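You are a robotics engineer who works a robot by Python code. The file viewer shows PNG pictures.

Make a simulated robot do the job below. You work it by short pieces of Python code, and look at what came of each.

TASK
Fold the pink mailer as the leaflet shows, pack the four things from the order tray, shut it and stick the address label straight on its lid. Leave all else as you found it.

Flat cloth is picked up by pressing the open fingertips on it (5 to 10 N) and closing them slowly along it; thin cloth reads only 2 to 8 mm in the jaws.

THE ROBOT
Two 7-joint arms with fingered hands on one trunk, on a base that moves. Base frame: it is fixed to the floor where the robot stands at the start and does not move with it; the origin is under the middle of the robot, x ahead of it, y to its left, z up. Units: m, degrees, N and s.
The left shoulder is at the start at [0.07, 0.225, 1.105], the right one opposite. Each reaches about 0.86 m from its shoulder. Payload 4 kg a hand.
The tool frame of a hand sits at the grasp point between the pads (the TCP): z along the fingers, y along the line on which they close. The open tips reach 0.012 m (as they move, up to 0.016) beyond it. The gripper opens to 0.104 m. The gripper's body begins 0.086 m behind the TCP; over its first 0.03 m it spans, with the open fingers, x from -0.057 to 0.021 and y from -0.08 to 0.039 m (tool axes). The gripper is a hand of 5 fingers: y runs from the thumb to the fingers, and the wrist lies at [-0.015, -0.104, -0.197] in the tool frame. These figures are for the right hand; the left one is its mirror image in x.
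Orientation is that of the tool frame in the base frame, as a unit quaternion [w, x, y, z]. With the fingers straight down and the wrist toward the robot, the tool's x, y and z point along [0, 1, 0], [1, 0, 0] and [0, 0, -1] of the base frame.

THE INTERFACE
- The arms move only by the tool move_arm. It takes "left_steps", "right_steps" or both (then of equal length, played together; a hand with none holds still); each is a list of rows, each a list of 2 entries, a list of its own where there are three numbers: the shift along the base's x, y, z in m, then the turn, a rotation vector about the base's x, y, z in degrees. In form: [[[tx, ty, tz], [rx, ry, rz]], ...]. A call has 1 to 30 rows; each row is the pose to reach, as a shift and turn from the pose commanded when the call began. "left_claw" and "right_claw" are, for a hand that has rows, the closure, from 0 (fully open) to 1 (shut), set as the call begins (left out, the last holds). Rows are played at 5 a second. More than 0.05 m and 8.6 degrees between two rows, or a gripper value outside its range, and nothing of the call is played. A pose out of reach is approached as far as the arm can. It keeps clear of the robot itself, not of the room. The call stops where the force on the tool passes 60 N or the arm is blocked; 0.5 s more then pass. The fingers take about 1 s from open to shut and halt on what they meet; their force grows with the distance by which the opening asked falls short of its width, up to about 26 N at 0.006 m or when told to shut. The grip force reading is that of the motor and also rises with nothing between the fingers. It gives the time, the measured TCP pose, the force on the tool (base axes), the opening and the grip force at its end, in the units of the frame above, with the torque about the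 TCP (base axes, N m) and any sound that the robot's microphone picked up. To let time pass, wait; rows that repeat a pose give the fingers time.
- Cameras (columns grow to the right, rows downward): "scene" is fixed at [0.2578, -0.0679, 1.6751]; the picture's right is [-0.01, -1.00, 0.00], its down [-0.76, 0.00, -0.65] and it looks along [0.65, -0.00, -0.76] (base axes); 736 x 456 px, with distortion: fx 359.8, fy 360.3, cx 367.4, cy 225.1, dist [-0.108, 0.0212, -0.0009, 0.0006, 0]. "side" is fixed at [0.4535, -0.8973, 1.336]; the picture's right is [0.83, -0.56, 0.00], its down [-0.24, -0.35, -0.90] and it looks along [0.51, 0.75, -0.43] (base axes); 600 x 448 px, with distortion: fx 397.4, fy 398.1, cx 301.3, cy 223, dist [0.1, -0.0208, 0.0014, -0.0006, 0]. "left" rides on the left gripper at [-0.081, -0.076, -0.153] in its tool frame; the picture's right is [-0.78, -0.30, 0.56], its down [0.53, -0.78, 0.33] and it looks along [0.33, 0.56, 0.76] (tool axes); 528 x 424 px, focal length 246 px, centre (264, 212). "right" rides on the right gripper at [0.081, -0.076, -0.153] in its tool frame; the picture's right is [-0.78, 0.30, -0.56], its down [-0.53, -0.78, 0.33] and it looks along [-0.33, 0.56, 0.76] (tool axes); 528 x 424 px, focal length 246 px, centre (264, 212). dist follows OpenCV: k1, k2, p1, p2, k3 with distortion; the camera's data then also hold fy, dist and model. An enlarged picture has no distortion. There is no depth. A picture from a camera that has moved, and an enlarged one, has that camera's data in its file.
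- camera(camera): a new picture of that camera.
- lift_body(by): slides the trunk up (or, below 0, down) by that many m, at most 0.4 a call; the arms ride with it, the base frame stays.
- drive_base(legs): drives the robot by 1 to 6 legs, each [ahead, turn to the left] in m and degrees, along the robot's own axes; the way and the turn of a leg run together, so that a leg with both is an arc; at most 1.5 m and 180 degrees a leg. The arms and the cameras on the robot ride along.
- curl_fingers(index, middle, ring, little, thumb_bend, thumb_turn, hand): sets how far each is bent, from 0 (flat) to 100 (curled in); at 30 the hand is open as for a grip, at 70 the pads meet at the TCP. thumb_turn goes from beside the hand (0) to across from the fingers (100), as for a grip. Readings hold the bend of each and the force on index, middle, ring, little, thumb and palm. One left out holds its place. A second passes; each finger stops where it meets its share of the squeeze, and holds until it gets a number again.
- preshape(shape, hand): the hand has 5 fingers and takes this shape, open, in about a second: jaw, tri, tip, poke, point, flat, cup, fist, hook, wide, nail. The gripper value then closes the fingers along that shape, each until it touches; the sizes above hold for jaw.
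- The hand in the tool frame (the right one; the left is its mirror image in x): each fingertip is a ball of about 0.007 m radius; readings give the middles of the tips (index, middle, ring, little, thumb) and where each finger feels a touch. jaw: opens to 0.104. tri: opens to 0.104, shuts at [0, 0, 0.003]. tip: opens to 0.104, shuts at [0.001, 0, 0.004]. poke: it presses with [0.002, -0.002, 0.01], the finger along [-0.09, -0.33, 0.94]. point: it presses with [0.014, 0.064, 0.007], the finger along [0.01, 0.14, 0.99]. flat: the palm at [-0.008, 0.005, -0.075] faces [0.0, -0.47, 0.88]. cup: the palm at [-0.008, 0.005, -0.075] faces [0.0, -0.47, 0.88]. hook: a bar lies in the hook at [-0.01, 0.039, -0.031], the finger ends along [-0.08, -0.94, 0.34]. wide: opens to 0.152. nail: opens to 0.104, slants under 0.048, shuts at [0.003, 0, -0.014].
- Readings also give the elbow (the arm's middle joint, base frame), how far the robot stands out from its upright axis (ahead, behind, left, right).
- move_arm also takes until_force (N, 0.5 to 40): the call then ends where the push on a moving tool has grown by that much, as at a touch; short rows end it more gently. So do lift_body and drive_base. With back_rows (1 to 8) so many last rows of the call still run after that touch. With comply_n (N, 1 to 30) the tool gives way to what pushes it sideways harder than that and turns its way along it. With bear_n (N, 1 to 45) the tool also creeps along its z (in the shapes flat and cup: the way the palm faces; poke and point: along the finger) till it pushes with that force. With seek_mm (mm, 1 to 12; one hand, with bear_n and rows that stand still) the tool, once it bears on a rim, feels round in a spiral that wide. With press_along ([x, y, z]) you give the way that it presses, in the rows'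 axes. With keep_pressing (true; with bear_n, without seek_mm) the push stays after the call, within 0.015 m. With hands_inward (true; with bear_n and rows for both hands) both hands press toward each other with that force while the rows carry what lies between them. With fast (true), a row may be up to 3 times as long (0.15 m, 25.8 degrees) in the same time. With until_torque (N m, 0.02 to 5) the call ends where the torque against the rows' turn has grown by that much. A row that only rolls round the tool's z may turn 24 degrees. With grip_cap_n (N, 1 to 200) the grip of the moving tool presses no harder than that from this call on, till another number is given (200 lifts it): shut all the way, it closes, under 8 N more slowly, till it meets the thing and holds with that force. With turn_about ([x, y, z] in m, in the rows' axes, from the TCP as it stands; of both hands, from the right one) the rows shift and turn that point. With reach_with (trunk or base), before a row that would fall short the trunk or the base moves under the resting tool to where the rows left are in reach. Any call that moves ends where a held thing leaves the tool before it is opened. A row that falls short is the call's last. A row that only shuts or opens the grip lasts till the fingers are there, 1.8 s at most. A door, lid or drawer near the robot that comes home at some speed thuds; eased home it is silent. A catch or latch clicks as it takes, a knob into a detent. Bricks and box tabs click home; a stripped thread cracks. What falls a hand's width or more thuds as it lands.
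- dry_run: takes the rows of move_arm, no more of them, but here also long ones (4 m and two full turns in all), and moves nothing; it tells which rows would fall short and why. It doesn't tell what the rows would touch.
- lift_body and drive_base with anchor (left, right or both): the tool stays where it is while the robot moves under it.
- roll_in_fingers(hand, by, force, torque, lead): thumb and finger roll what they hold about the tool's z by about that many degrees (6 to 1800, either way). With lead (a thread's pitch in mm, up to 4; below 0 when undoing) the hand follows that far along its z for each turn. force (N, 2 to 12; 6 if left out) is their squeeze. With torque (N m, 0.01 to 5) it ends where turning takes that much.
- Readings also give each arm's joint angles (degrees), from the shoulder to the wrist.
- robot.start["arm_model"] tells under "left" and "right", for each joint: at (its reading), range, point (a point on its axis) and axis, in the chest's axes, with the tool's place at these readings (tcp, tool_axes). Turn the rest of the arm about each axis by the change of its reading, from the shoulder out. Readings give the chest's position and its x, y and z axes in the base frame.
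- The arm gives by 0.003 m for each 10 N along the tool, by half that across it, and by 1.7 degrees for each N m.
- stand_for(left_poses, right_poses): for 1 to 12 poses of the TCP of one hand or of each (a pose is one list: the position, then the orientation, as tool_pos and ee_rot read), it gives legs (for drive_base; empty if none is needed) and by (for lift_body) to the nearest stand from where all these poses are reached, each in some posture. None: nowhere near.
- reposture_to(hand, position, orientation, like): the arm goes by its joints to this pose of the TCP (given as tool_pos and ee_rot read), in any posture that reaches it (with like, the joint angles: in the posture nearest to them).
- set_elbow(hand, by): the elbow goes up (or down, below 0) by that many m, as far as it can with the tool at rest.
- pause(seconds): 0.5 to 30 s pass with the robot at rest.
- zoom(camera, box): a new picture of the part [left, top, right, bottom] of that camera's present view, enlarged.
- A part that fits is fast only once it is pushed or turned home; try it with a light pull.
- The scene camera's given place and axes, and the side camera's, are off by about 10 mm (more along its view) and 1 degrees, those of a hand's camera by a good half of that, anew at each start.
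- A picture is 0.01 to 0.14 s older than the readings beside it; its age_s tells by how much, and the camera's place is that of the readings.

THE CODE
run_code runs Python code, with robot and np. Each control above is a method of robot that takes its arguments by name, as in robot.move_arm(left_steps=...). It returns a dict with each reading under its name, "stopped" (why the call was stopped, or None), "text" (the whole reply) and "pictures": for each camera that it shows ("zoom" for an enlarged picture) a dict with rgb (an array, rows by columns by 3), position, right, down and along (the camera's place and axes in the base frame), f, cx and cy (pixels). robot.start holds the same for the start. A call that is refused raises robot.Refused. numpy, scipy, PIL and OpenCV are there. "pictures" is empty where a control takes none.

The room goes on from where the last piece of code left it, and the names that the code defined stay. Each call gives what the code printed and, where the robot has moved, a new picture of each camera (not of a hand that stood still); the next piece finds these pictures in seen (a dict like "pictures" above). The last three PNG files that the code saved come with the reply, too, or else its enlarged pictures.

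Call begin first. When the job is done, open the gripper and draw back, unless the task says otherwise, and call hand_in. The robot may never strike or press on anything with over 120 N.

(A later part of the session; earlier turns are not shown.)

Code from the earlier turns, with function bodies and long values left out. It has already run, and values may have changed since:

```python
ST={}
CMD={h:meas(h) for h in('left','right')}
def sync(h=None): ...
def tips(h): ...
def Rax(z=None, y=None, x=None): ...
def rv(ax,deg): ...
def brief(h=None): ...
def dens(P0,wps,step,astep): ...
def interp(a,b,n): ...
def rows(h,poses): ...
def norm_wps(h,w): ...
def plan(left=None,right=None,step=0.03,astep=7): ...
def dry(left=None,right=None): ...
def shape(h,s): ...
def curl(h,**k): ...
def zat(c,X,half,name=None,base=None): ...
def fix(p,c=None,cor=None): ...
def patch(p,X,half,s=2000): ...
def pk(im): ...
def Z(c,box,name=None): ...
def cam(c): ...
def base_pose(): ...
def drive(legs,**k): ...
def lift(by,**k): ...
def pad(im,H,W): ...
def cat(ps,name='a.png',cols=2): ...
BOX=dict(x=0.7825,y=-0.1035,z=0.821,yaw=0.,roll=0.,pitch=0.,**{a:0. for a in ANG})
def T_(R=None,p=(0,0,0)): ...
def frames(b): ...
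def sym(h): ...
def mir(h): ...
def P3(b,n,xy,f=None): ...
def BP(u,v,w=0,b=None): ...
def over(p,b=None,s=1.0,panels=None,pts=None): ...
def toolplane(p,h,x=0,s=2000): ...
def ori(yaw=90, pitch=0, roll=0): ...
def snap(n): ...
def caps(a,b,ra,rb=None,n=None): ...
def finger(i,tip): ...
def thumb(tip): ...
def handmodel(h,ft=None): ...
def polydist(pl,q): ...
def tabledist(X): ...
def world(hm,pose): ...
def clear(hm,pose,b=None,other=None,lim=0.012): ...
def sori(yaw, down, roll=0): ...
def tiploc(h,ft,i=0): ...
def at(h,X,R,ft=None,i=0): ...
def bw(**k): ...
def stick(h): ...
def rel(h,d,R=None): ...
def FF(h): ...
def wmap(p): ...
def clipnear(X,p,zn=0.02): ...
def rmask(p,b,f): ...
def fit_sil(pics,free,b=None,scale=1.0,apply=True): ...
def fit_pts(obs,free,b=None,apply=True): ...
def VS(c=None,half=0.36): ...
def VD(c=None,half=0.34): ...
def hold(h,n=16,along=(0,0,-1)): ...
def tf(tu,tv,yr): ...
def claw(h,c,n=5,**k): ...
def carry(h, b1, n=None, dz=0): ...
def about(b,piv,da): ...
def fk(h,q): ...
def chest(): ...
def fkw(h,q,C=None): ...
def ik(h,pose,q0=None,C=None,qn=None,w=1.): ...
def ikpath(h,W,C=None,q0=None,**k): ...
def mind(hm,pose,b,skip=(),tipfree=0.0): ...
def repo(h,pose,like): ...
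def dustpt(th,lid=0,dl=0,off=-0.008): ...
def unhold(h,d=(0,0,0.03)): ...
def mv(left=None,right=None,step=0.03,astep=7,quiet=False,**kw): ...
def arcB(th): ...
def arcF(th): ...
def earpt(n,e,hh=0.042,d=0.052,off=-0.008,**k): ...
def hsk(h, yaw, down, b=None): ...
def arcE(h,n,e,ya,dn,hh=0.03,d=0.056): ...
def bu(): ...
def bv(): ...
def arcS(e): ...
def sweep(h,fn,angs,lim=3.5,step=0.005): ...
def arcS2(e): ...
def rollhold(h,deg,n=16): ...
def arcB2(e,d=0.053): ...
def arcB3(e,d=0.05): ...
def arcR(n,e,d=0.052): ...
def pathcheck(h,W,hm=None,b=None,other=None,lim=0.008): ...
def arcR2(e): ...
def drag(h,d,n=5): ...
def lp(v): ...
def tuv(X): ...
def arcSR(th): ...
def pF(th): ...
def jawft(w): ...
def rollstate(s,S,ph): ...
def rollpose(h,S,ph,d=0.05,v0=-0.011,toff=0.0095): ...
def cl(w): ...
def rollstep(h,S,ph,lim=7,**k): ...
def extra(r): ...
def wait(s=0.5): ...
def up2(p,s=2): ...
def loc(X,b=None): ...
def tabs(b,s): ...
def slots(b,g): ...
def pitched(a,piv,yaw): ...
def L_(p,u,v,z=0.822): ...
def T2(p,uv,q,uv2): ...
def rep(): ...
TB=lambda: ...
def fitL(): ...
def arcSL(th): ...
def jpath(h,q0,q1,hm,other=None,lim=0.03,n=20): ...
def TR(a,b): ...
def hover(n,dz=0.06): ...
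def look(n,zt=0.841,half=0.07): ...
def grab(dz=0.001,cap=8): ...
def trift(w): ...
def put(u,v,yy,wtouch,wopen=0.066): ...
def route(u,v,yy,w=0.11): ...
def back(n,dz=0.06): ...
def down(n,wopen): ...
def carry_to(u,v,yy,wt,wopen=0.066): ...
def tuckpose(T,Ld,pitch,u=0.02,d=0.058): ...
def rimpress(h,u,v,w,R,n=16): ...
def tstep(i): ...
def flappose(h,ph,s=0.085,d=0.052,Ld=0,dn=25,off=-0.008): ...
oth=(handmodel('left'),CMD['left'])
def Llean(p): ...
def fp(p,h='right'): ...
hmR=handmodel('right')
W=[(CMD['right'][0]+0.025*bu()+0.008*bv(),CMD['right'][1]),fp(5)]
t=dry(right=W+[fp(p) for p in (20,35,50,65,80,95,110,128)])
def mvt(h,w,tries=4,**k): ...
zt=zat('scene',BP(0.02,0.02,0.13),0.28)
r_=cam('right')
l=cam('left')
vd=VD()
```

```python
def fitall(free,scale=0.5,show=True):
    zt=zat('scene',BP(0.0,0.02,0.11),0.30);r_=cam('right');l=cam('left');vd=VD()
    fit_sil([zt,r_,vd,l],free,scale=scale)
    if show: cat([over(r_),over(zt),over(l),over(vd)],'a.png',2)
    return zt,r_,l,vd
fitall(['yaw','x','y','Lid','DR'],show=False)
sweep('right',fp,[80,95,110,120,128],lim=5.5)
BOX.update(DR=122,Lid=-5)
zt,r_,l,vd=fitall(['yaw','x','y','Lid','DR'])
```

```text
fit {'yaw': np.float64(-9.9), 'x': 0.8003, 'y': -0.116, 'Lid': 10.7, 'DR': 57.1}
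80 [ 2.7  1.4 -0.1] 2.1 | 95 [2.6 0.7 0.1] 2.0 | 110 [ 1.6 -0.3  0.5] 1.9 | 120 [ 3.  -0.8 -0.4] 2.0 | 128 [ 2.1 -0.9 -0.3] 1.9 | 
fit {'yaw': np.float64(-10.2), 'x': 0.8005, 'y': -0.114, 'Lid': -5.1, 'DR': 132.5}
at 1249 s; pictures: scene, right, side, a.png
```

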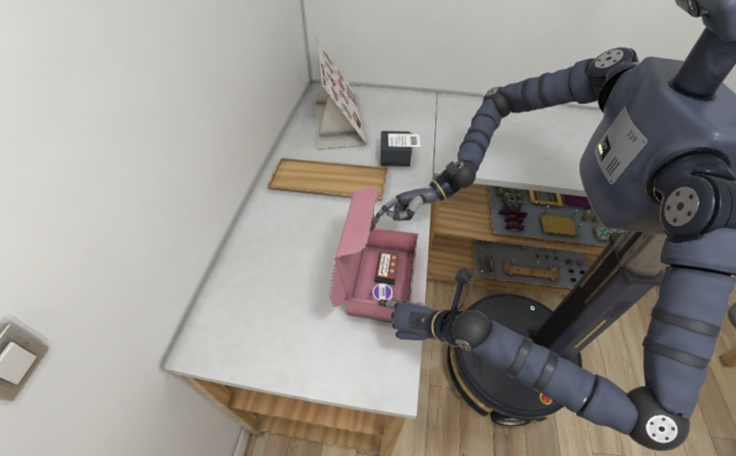

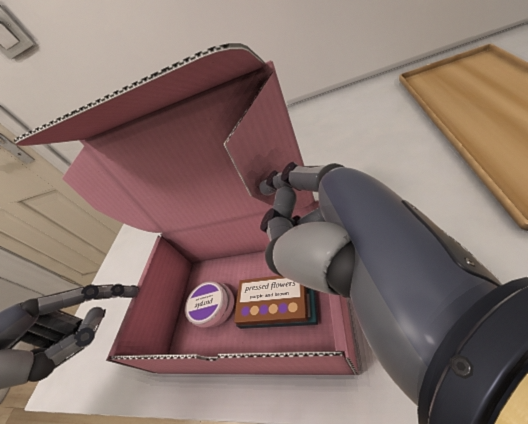

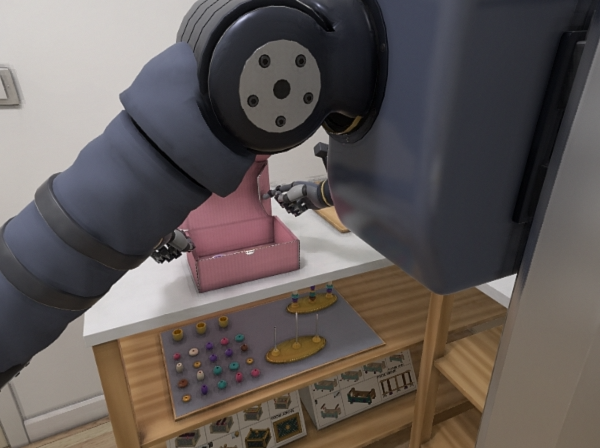

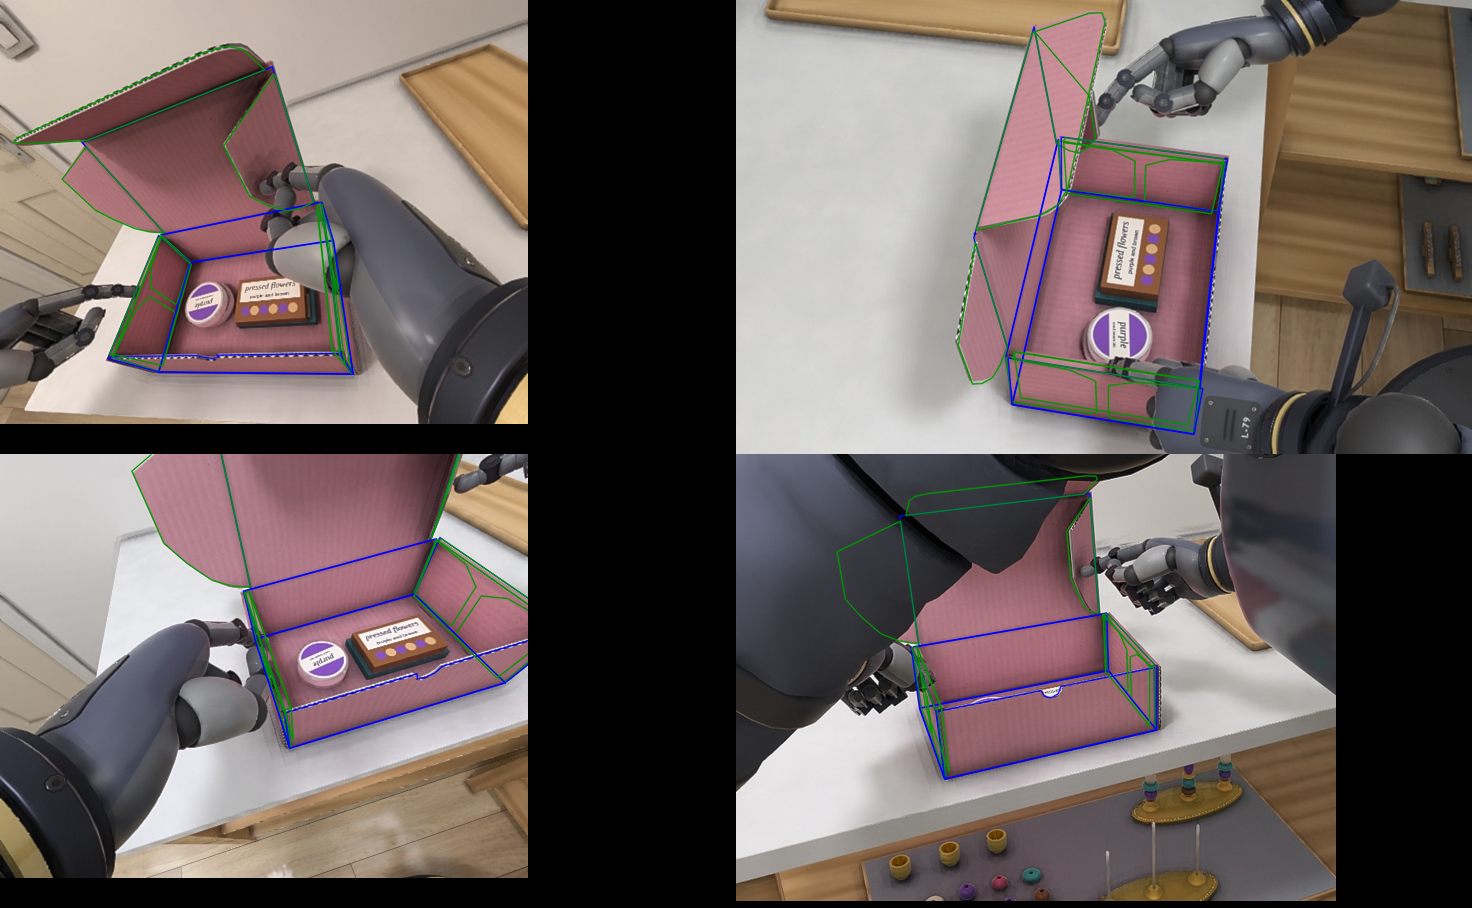

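```python
fb=lambda p,h='right':flappose(h,p,s=0.069,d=0.055,Ld=-3,dn=32)
sweep('right',fb,[115,100,88,75],lim=5.5)
BOX.update(DR=95,Lid=-3)
zt,r_,l,vd=fitall(['yaw','x','y','Lid','DR'])
zz=zat('right',P3(BOX,'DR',[-0.08,0.04])[0],0.09);zs=zat('side',P3(BOX,'DR',[-0.08,0.04])[0],0.1)
cat([over(r_),over(zt),over(zz),over(zs)],'a.png',2)
```

```text
115 [ 0.  -0.2  0.1] 0.8 | 100 [-0.3 -0.8 -0.7] 0.4 | 88 [-0.4 -0.7 -0.5] 0.1 | 75 [1.  0.1 0.7] 0.0 | 
fit {'yaw': np.float64(-10.0), 'x': 0.8013, 'y': -0.114, 'Lid': -3, 'DR': 92.6}
at 1256 s; pictures: scene, right, left, side, a.png
```

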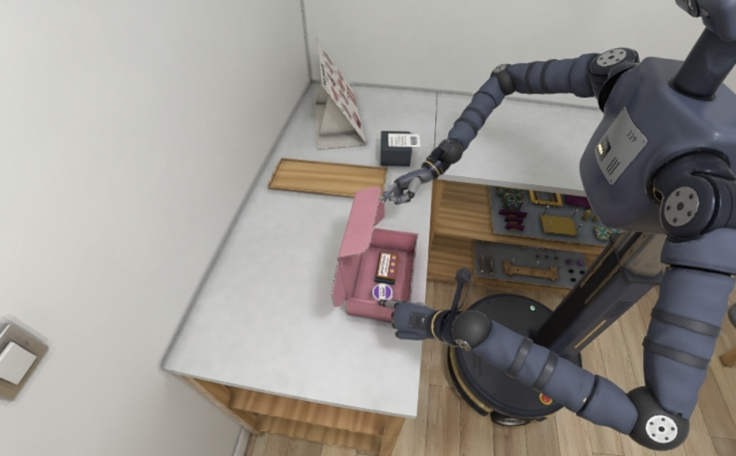

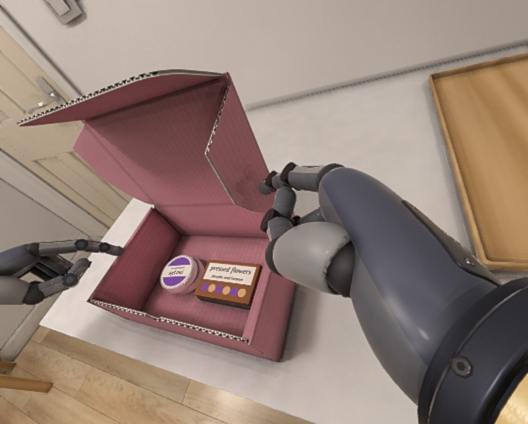

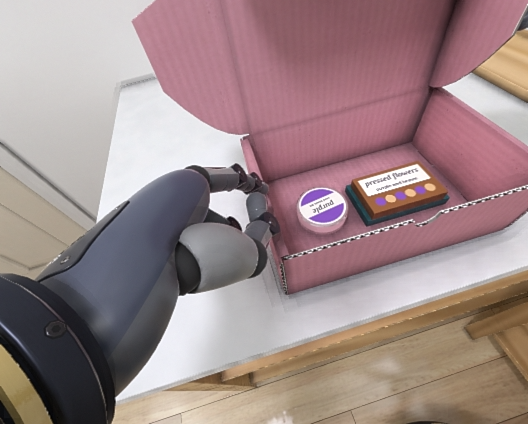

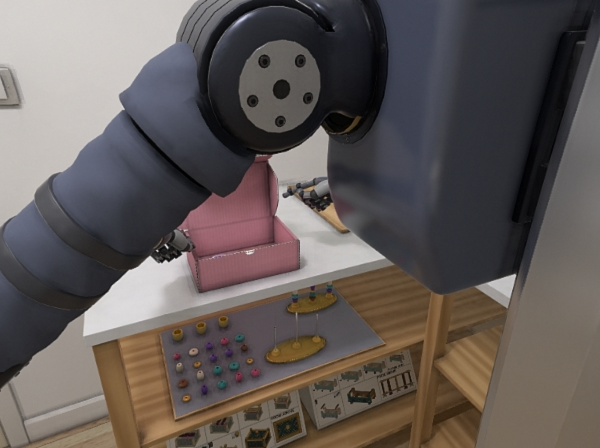

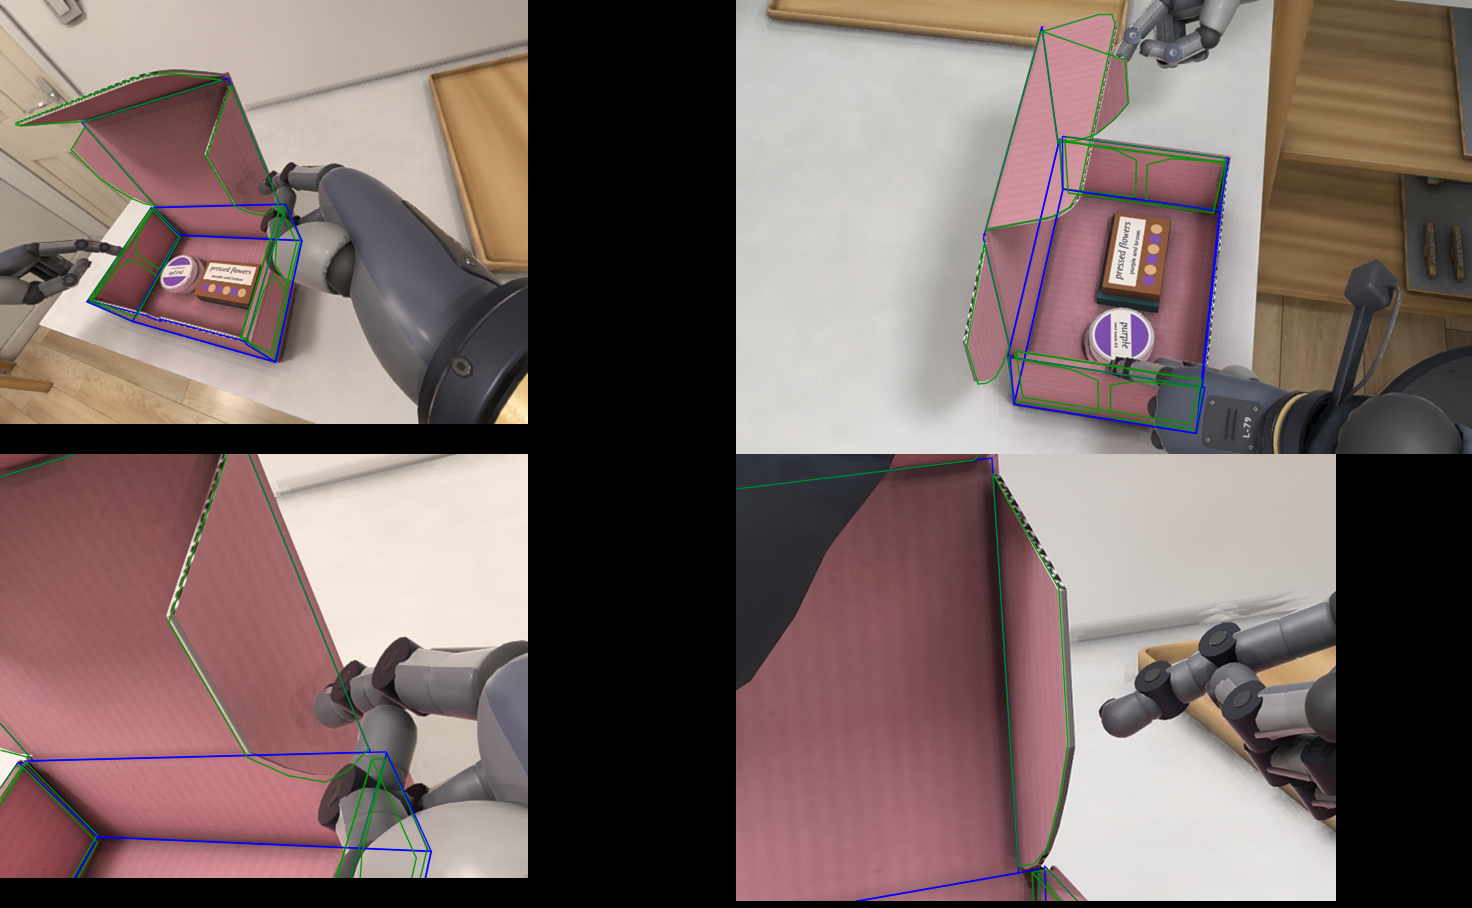

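```python
RRf=hsk('right',0,62)
wf=at('right',BP(0.035,-0.0755,0.102),RRf)
W=[(CMD['right'][0]+0.03*bu()-0.05*bv(),CMD['right'][1]),(wf[0]+[0,0,0.03]+0.04*bu(),RRf),wf]
oth=(handmodel('left'),CMD['left'])
pathcheck('right',W,other=oth,lim=0.02);t=dry(right=W+[(wf[0]-[0,0,0.025],RRf)]);print(t[:250]);assert t.startswith('every')
mv(right=W,step=0.02);wait()
unhold('left',(0,0,0.03))
zt,r_,l,vd=fitall(['yaw','x','y','Lid','F'],show=False)
za=zat('scene',BP(0.035,-0.0755,0.085),0.07);zb=zat('left',BP(0.035,-0.0755,0.085),0.05)
cat([over(za,panels=['F']),over(zb,panels=['F']),over(r_),over(l)],'a.png',2)
```

```text
right path {'F': (17.0, 'index', '15/15')}
every row is in reach
right fingertips at the last pose, as now bent (base frame): [[0.822, -0.196, 0.898], [0.857, -0.273, 0.937], [0.873, -0.278, 0.935], [0.885, -0.281, 0.933], [0.836, -0.225, 0.926]]
right pos [ 0.8244 -0.2585  0.9173] err [0.7 0.2 0.6] aerr 0.1 F [-0.8, -0.4, -0.2] w 0.0276 ff [0.0, 0.0, 0.0, 0.0, 0.0, 0.0] q [62.9, 24.3, -104.6, 113.5, 10.5, -64.6, 123.1]
fit {'yaw': np.float64(-10.1), 'x': 0.8008, 'y': -0.114, 'Lid': -3.1, 'F': 134.2}
at 1261 s; pictures: scene, right, left, side, a.png
```

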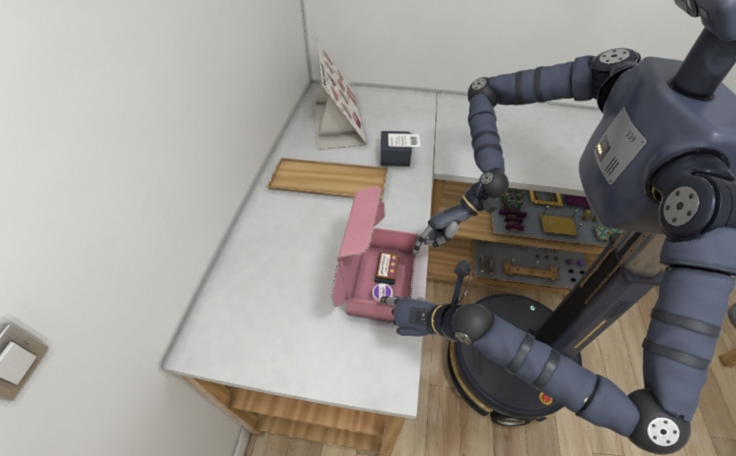

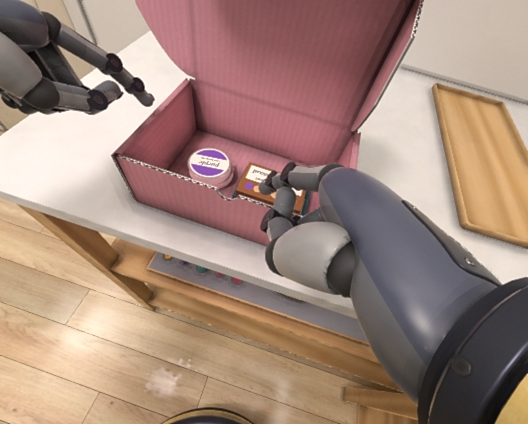

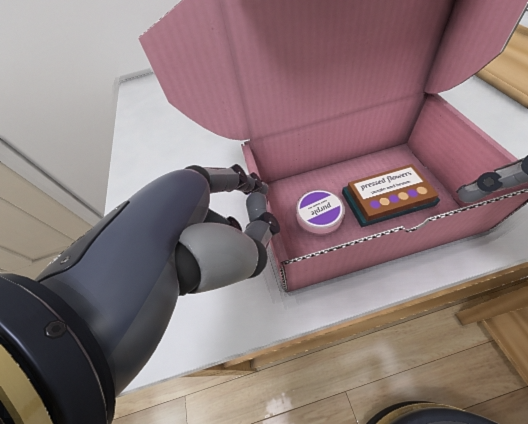

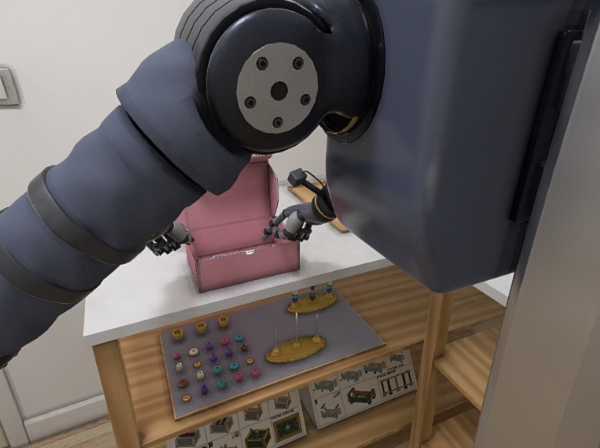

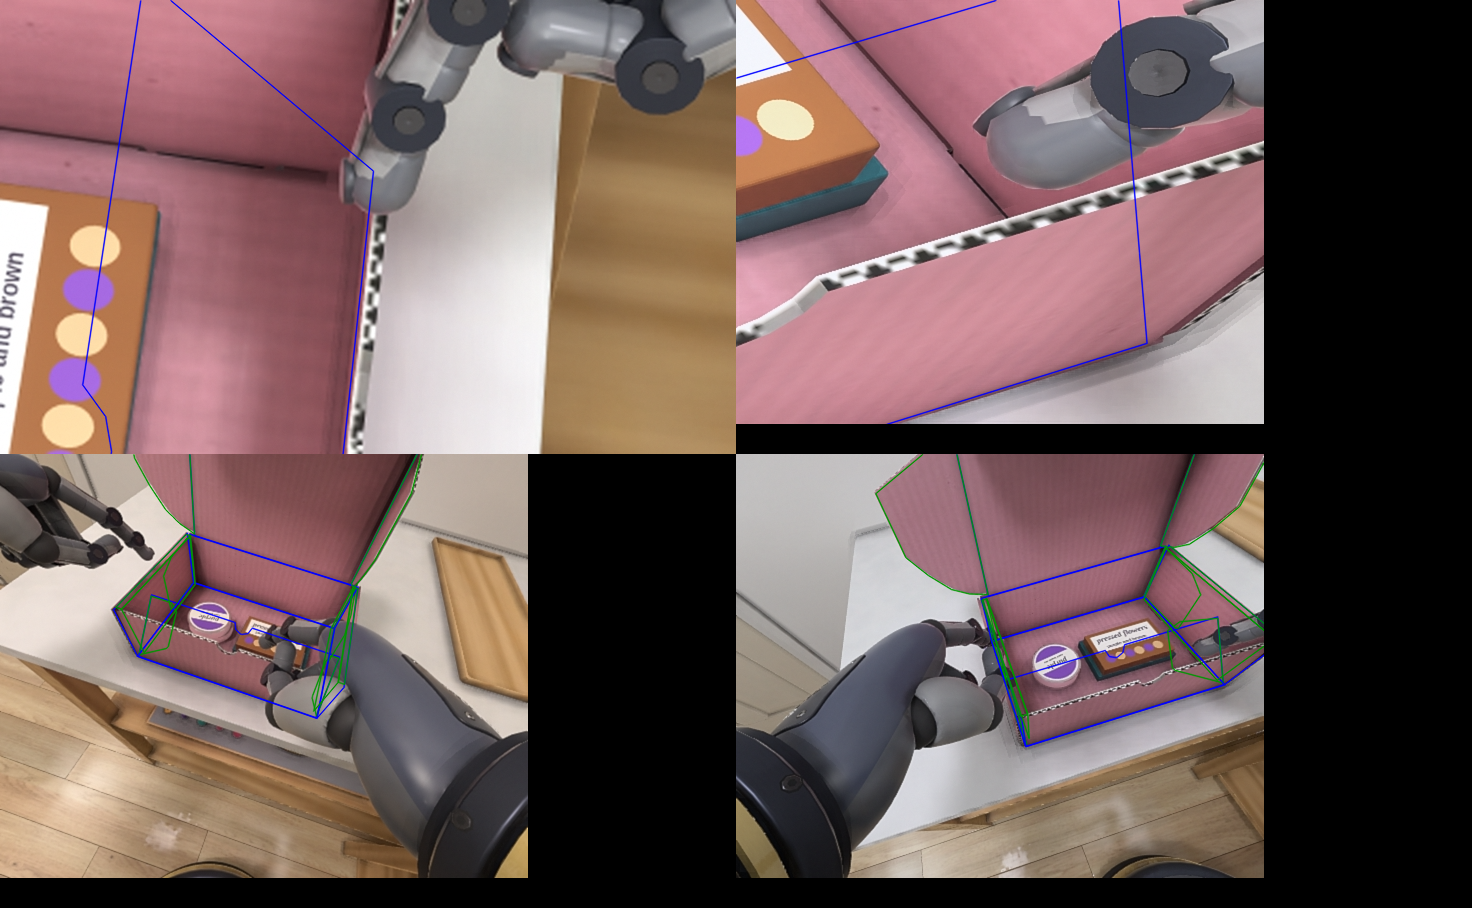

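```python
BOX['F']=91.
print(L_(za,378,235,0.8985),L_(za,360,430,0.8985),L_(zb,1040-736,213,0.8985),L_(zb,830-736,281,0.8985),loc(tips('right')[0]))
ve=(L_(za,378,235,0.8985)[1]+L_(zb,1040-736,213,0.8985)[1])/2;print(ve)
rimpress('right',0.035,ve,0.0775,RRf,14)
cat([zat('scene',BP(0.035,-0.0755,0.085),0.07),zat('left',BP(0.035,-0.0755,0.085),0.05)],'a.png',2)
```

```text
[ 0.0405 -0.0764  0.0775] [-0.0058 -0.0769  0.0775] [ 0.0467 -0.0739  0.0775] [ 0.0117 -0.0745  0.0775] [ 0.0347 -0.075   0.1007]
-0.07515
right pos [ 0.8227 -0.2583  0.9089] err [-0.5  0.1 -0.3] aerr 0.2 F [-1.1, -0.3, 0.2] w 0.0276 ff [0.1, 0.0, 0.0, 0.1, 0.1, 0.0] q [62.0, 24.3, -104.8, 112.9, 9.6, -64.2, 123.2]
tip err [-0.4  0.3  0. ]
STOPPED stopped in row 6 (right hand): the force on the tool changed by as much as was asked; the commanded pose now l
right pos [ 0.8225 -0.2598  0.8975] err [0. 0. 0.] aerr 0.0 F [0.1, -0.1, 1.6] w 0.0282 ff [1.5, 0.0, 0.0, 0.0, 0.0, 0.1] q [61.0, 23.9, -105.8, 111.3, 7.7, -63.2, 124.3]
touch [ 0.0345 -0.0767  0.0832] [1.  0.6 2.1]
right pos [ 0.8225 -0.2594  0.871 ] err [0. 0. 0.] aerr 0.0 F [0.6, 1.6, 0.9] w 0.0285 ff [2.0, 0.0, 0.1, 0.0, 0.0, 0.1] q [57.9, 23.3, -106.1, 107.4, 4.6, -60.5, 124.7]
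held [ 0.037  -0.0772  0.0523] [ 0.0519 -0.0914  0.0798] [0.4 1.  0.9] [0.8, 0.0, 0.1, 0.0, 0.0, 0.0]
at 1268 s; pictures: scene, right, side, a.png
```

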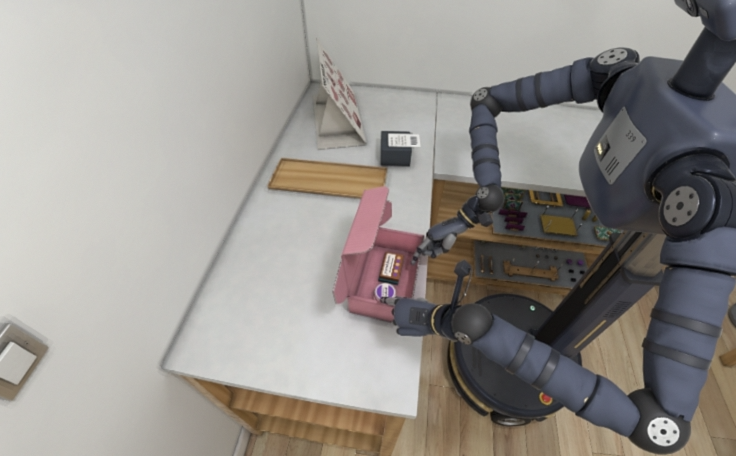

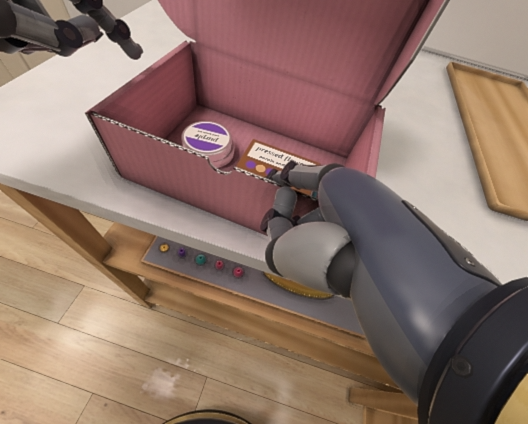

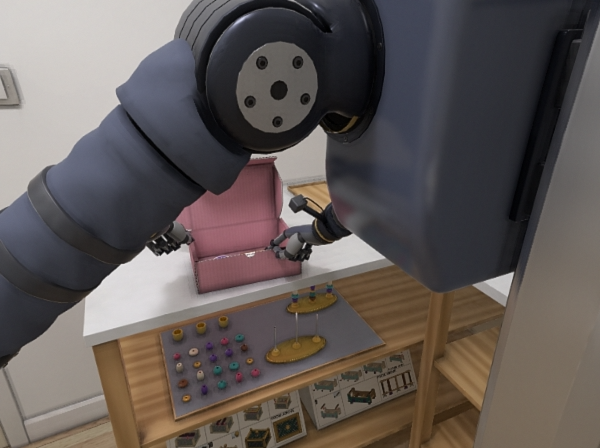

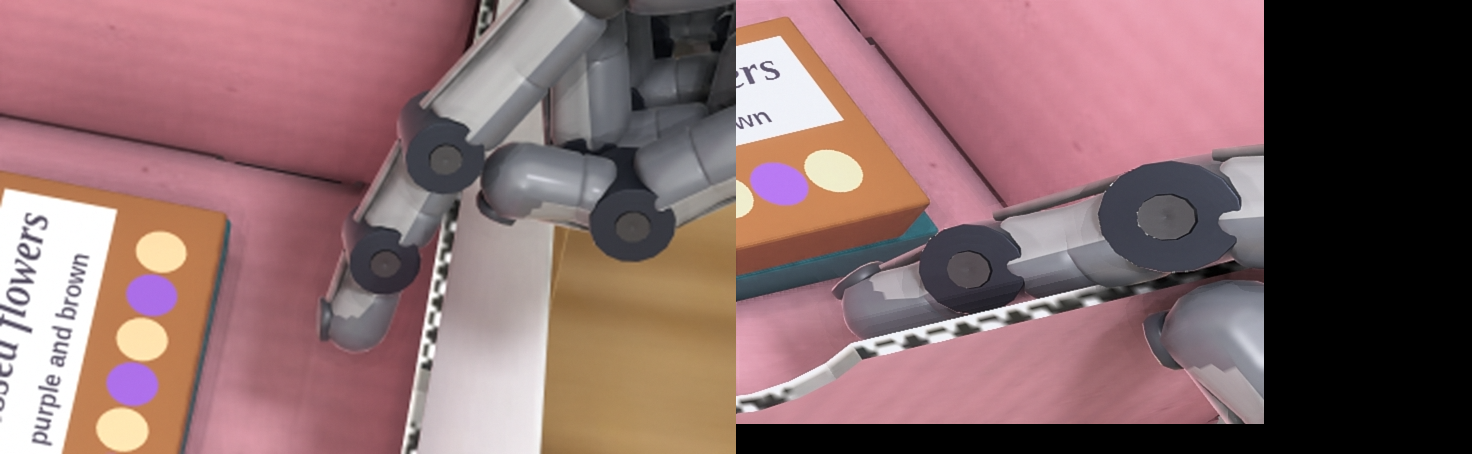

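```python
sync('right')
mv(right=rel('right',0.004*bv()+[0,0,0.06]),step=0.01);wait();sync('right')
c=BP(0,0)-0.012*bv();BOX.update(x=c[0],y=c[1],yaw=-12.5)
zt,r_,l,vd=fitall(['yaw','x','y','Lid','DR','DL','Tuck'],scale=0.7)
print(tuv(BP(0,0)))
```

```text
right pos [ 0.8245 -0.2546  0.9221] err [-0.4  2.2 -5. ] aerr 0.2 F [-0.3, 0.1, 1.0] w 0.0283 ff [0.0, 0.0, 0.0, 0.0, 0.0, 0.0] q [62.7, 24.7, -103.4, 113.9, 11.3, -65.0, 121.9]
fit {'yaw': -14.6, 'x': np.float64(0.8005), 'y': np.float64(-0.1258), 'Lid': -2.6, 'DR': 92.8, 'DL': 1.2, 'Tuck': 66.9}
[0.337  0.1058]
at 1270 s; pictures: scene, right, side, a.png
```

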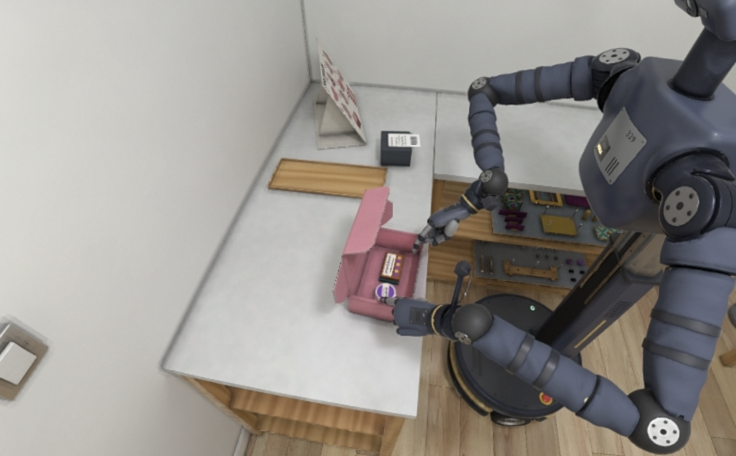

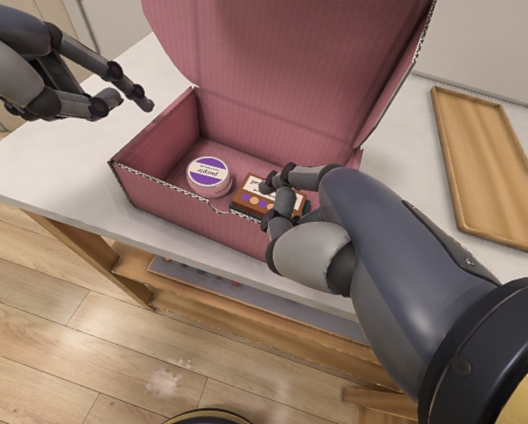

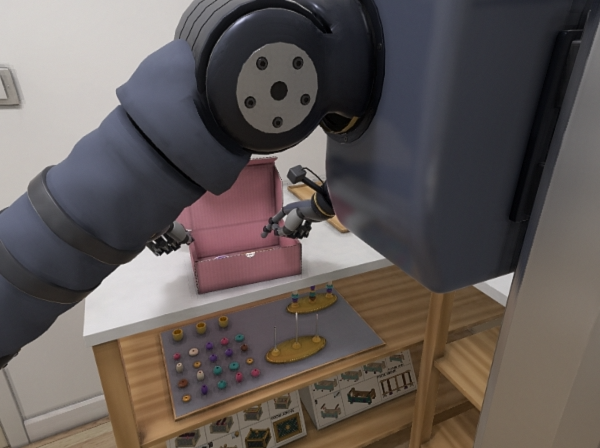

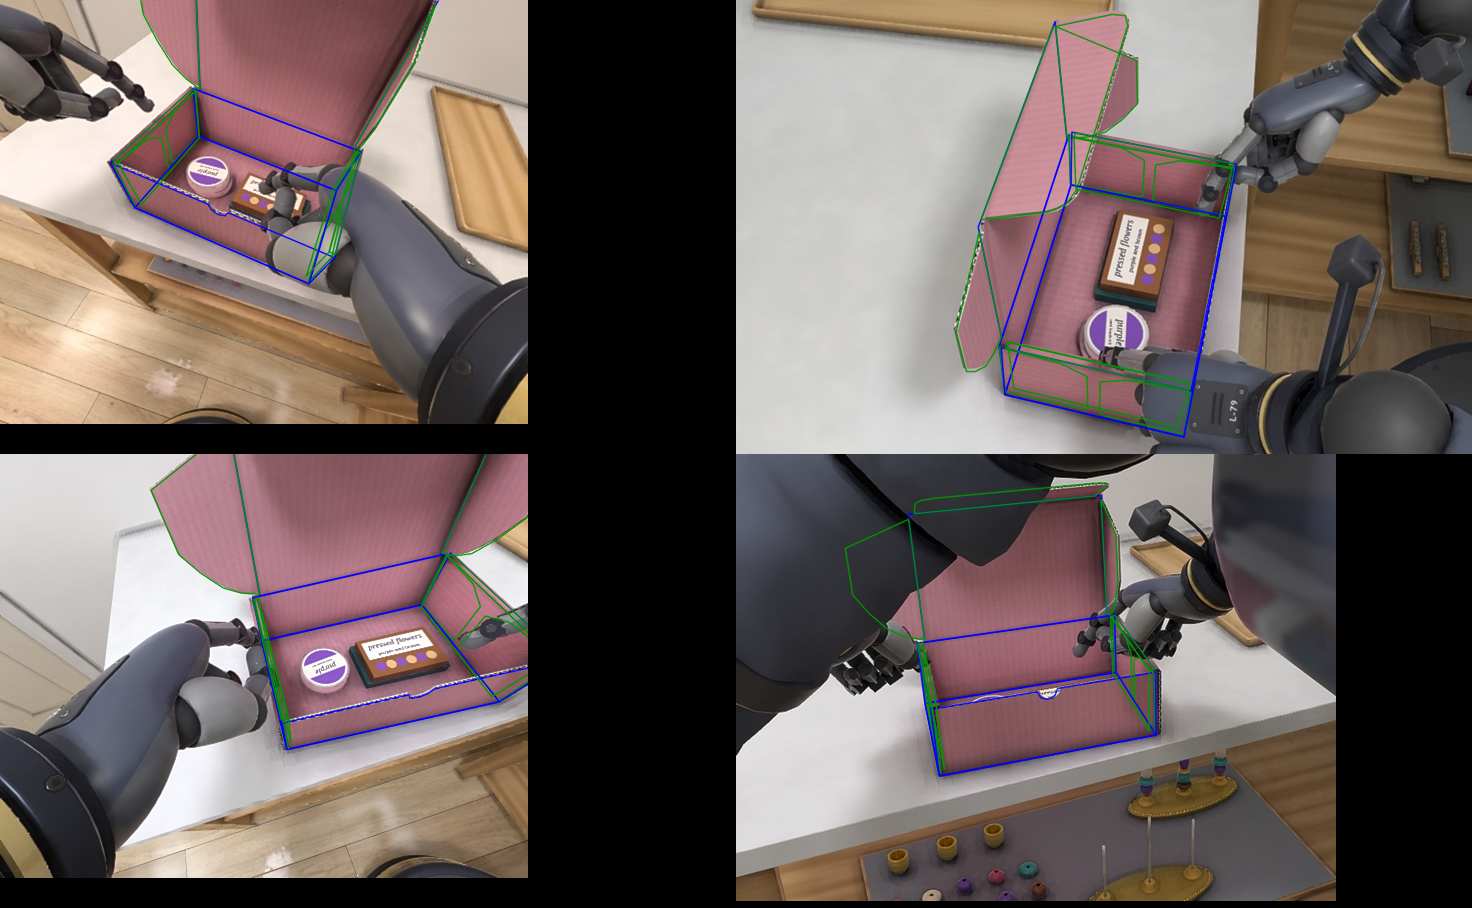

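```python
RRr=hsk('right',0,62)
w=at('right',BP(0.1145,-0.028,0.115),RRr)
pathcheck('right',[w],lim=0.015);t=dry(right=[w,(w[0]-[0,0,0.035],RRr)]);print(t[:250]);assert t.startswith('every')
mv(right=w,step=0.02)
rimpress('right',0.1145,-0.028,0.0805,RRr,18)
curl('left',thumb_bend=100,thumb_turn=100);wait()
fitall(['yaw','x','y'],show=False)
fl=lambda p:fp(p,'left')
w0=flappose('left',-14,s=0.069,d=0.057,Ld=-3,dn=32);pre=(w0[0]-0.06*bu()+0.005*bv(),w0[1])
mid=(CMD['left'][0]-0.12*bu()+[0,0,0.02],CMD['left'][1])
oth=(handmodel('right'),CMD['right'])
pathcheck('left',[mid,pre,w0],other=oth,lim=0.015)
t=dry(left=[mid,pre,w0]+[fl(p) for p in (5,22,35,50,65,80,95,110,128)]);print(t[:250])
print(clear(handmodel('left'),fl(128),bw(Lid=-7,DL=128),oth,0.03))
```

```text
right path {}
every row is in reach
right fingertips at the last pose, as now bent (base frame): [[0.904, -0.183, 0.901], [0.933, -0.262, 0.941], [0.948, -0.268, 0.939], [0.96, -0.272, 0.937], [0.916, -0.213, 0.93]]
right pos [ 0.9003 -0.2465  0.9301] err [-0.8 -1.1  0.6] aerr 0.3 F [0.4, 0.6, -0.6] w 0.0283 ff [0.0, 0.0, 0.0, 0.0, 0.0, 0.1] q [64.4, 36.8, -103.6, 118.6, 11.0, -60.9, 122.2]
right pos [ 0.8999 -0.2475  0.911 ] err [-1.2 -2.1 -1. ] aerr 0.3 F [0.1, -0.2, -0.1] w 0.0283 ff [0.1, 0.0, 0.0, 0.0, 0.0, 0.0] q [62.1, 36.3, -103.8, 116.4, 8.6, -59.5, 122.6]
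tip err [-1.2 -2.1  0. ]
STOPPED stopped in row 6 (right hand): the force on the tool changed by as much as was asked; the commanded pose now l
right pos [ 0.901  -0.2445  0.9014] err [0. 0. 0.] aerr 0.0 F [-0.1, -0.2, 1.6] w 0.0283 ff [0.9, 0.0, 0.0, 0.0, 0.0, 0.0] q [61.9, 35.7, -104.7, 114.9, 7.4, -58.5, 123.7]
touch [ 0.114  -0.0272  0.0871] [-0.1 -0.2  1.6]
   >> heard: click, click
right pos [ 0.9022 -0.2454  0.8917] err [0. 0. 0.] aerr 0.0 F [1.8, -4.5, 14.1] w 0.0307 ff [15.1, 0.0, 0.0, 0.0, 0.1, 0.1] q [59.0, 35.6, -104.3, 113.4, 1.9, -58.0, 125.1]
held [ 0.1131 -0.0222  0.0855] [ 0.1133 -0.0182  0.0811] [ 2.  -5.  15.3] [16.4, 0.0, 0.1, 0.1, 0.0, 0.1]
fit {'yaw': -14.1, 'x': np.float64(0.8005), 'y': np.float64(-0.1249)}
left path {'DL': (14.0, 'thumb', '23/23')}
left hand would fall short: row 2, 3 (row 2: joint 4 at its end (1 is at the shoulder); short by 0.026 m and 7.0 degrees; another posture of the arm reaches the last pose; with reach_with the robot looks for a place from which the rows are in reach)

{'DL': 'index -1'}
at 1280 s; pictures: scene, right, left, side, 1599_zoom.png, 1602_zoom.png
```

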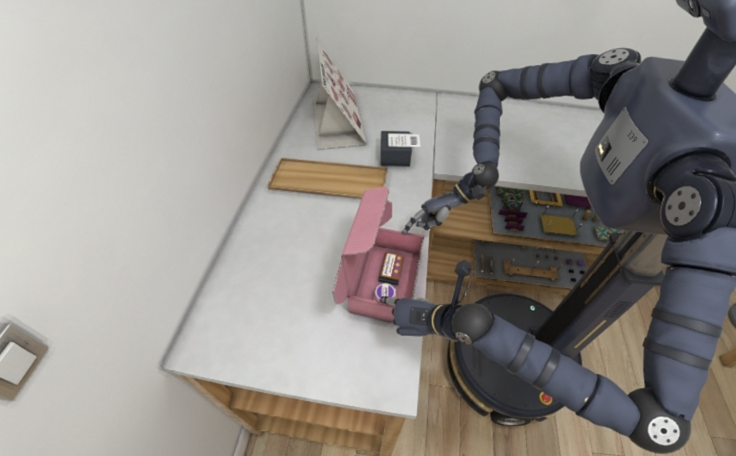

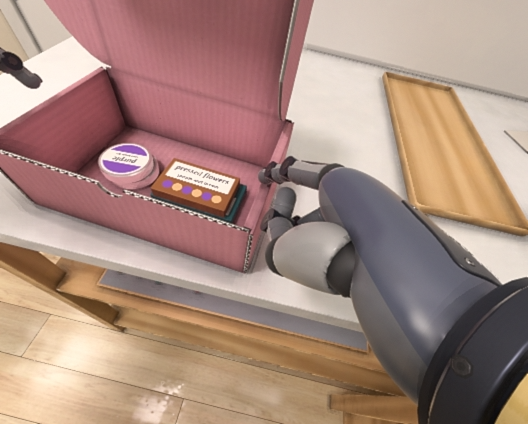

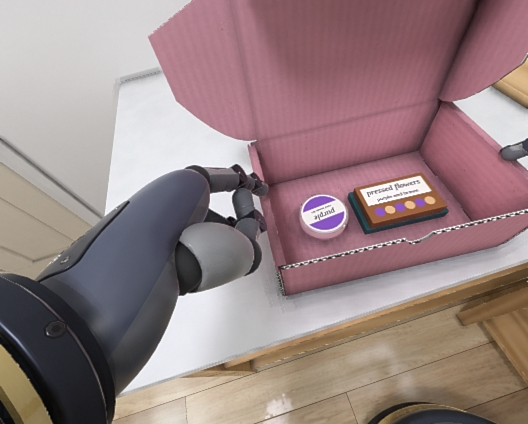

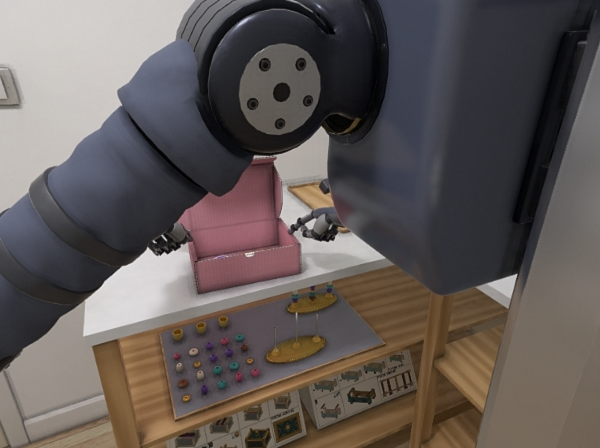

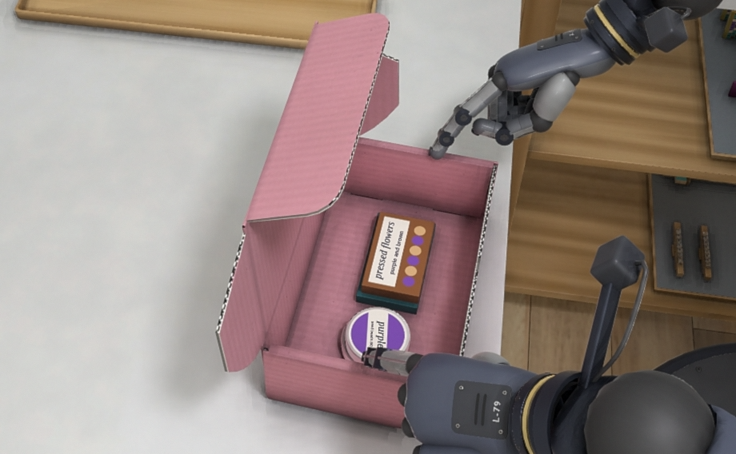

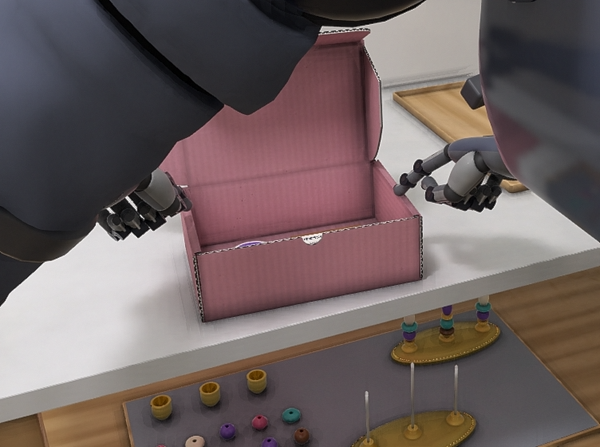

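```python
def tabs(c,s=1): return zat(c,BP(s*0.11,-0.04,0.002),0.025)
A1=[tabs('left'),tabs('scene')]
unhold('right',(0,0,0.02));wait()
A2=[tabs('left'),tabs('scene')]
A3=[tabs('right',-1),zat('right',BP(-0.11,0.04,0.002),0.025)]
cat(A1+A2+A3,'a.png',2)
```

```text
at 1282 s; pictures: scene, right, side, a.png
```

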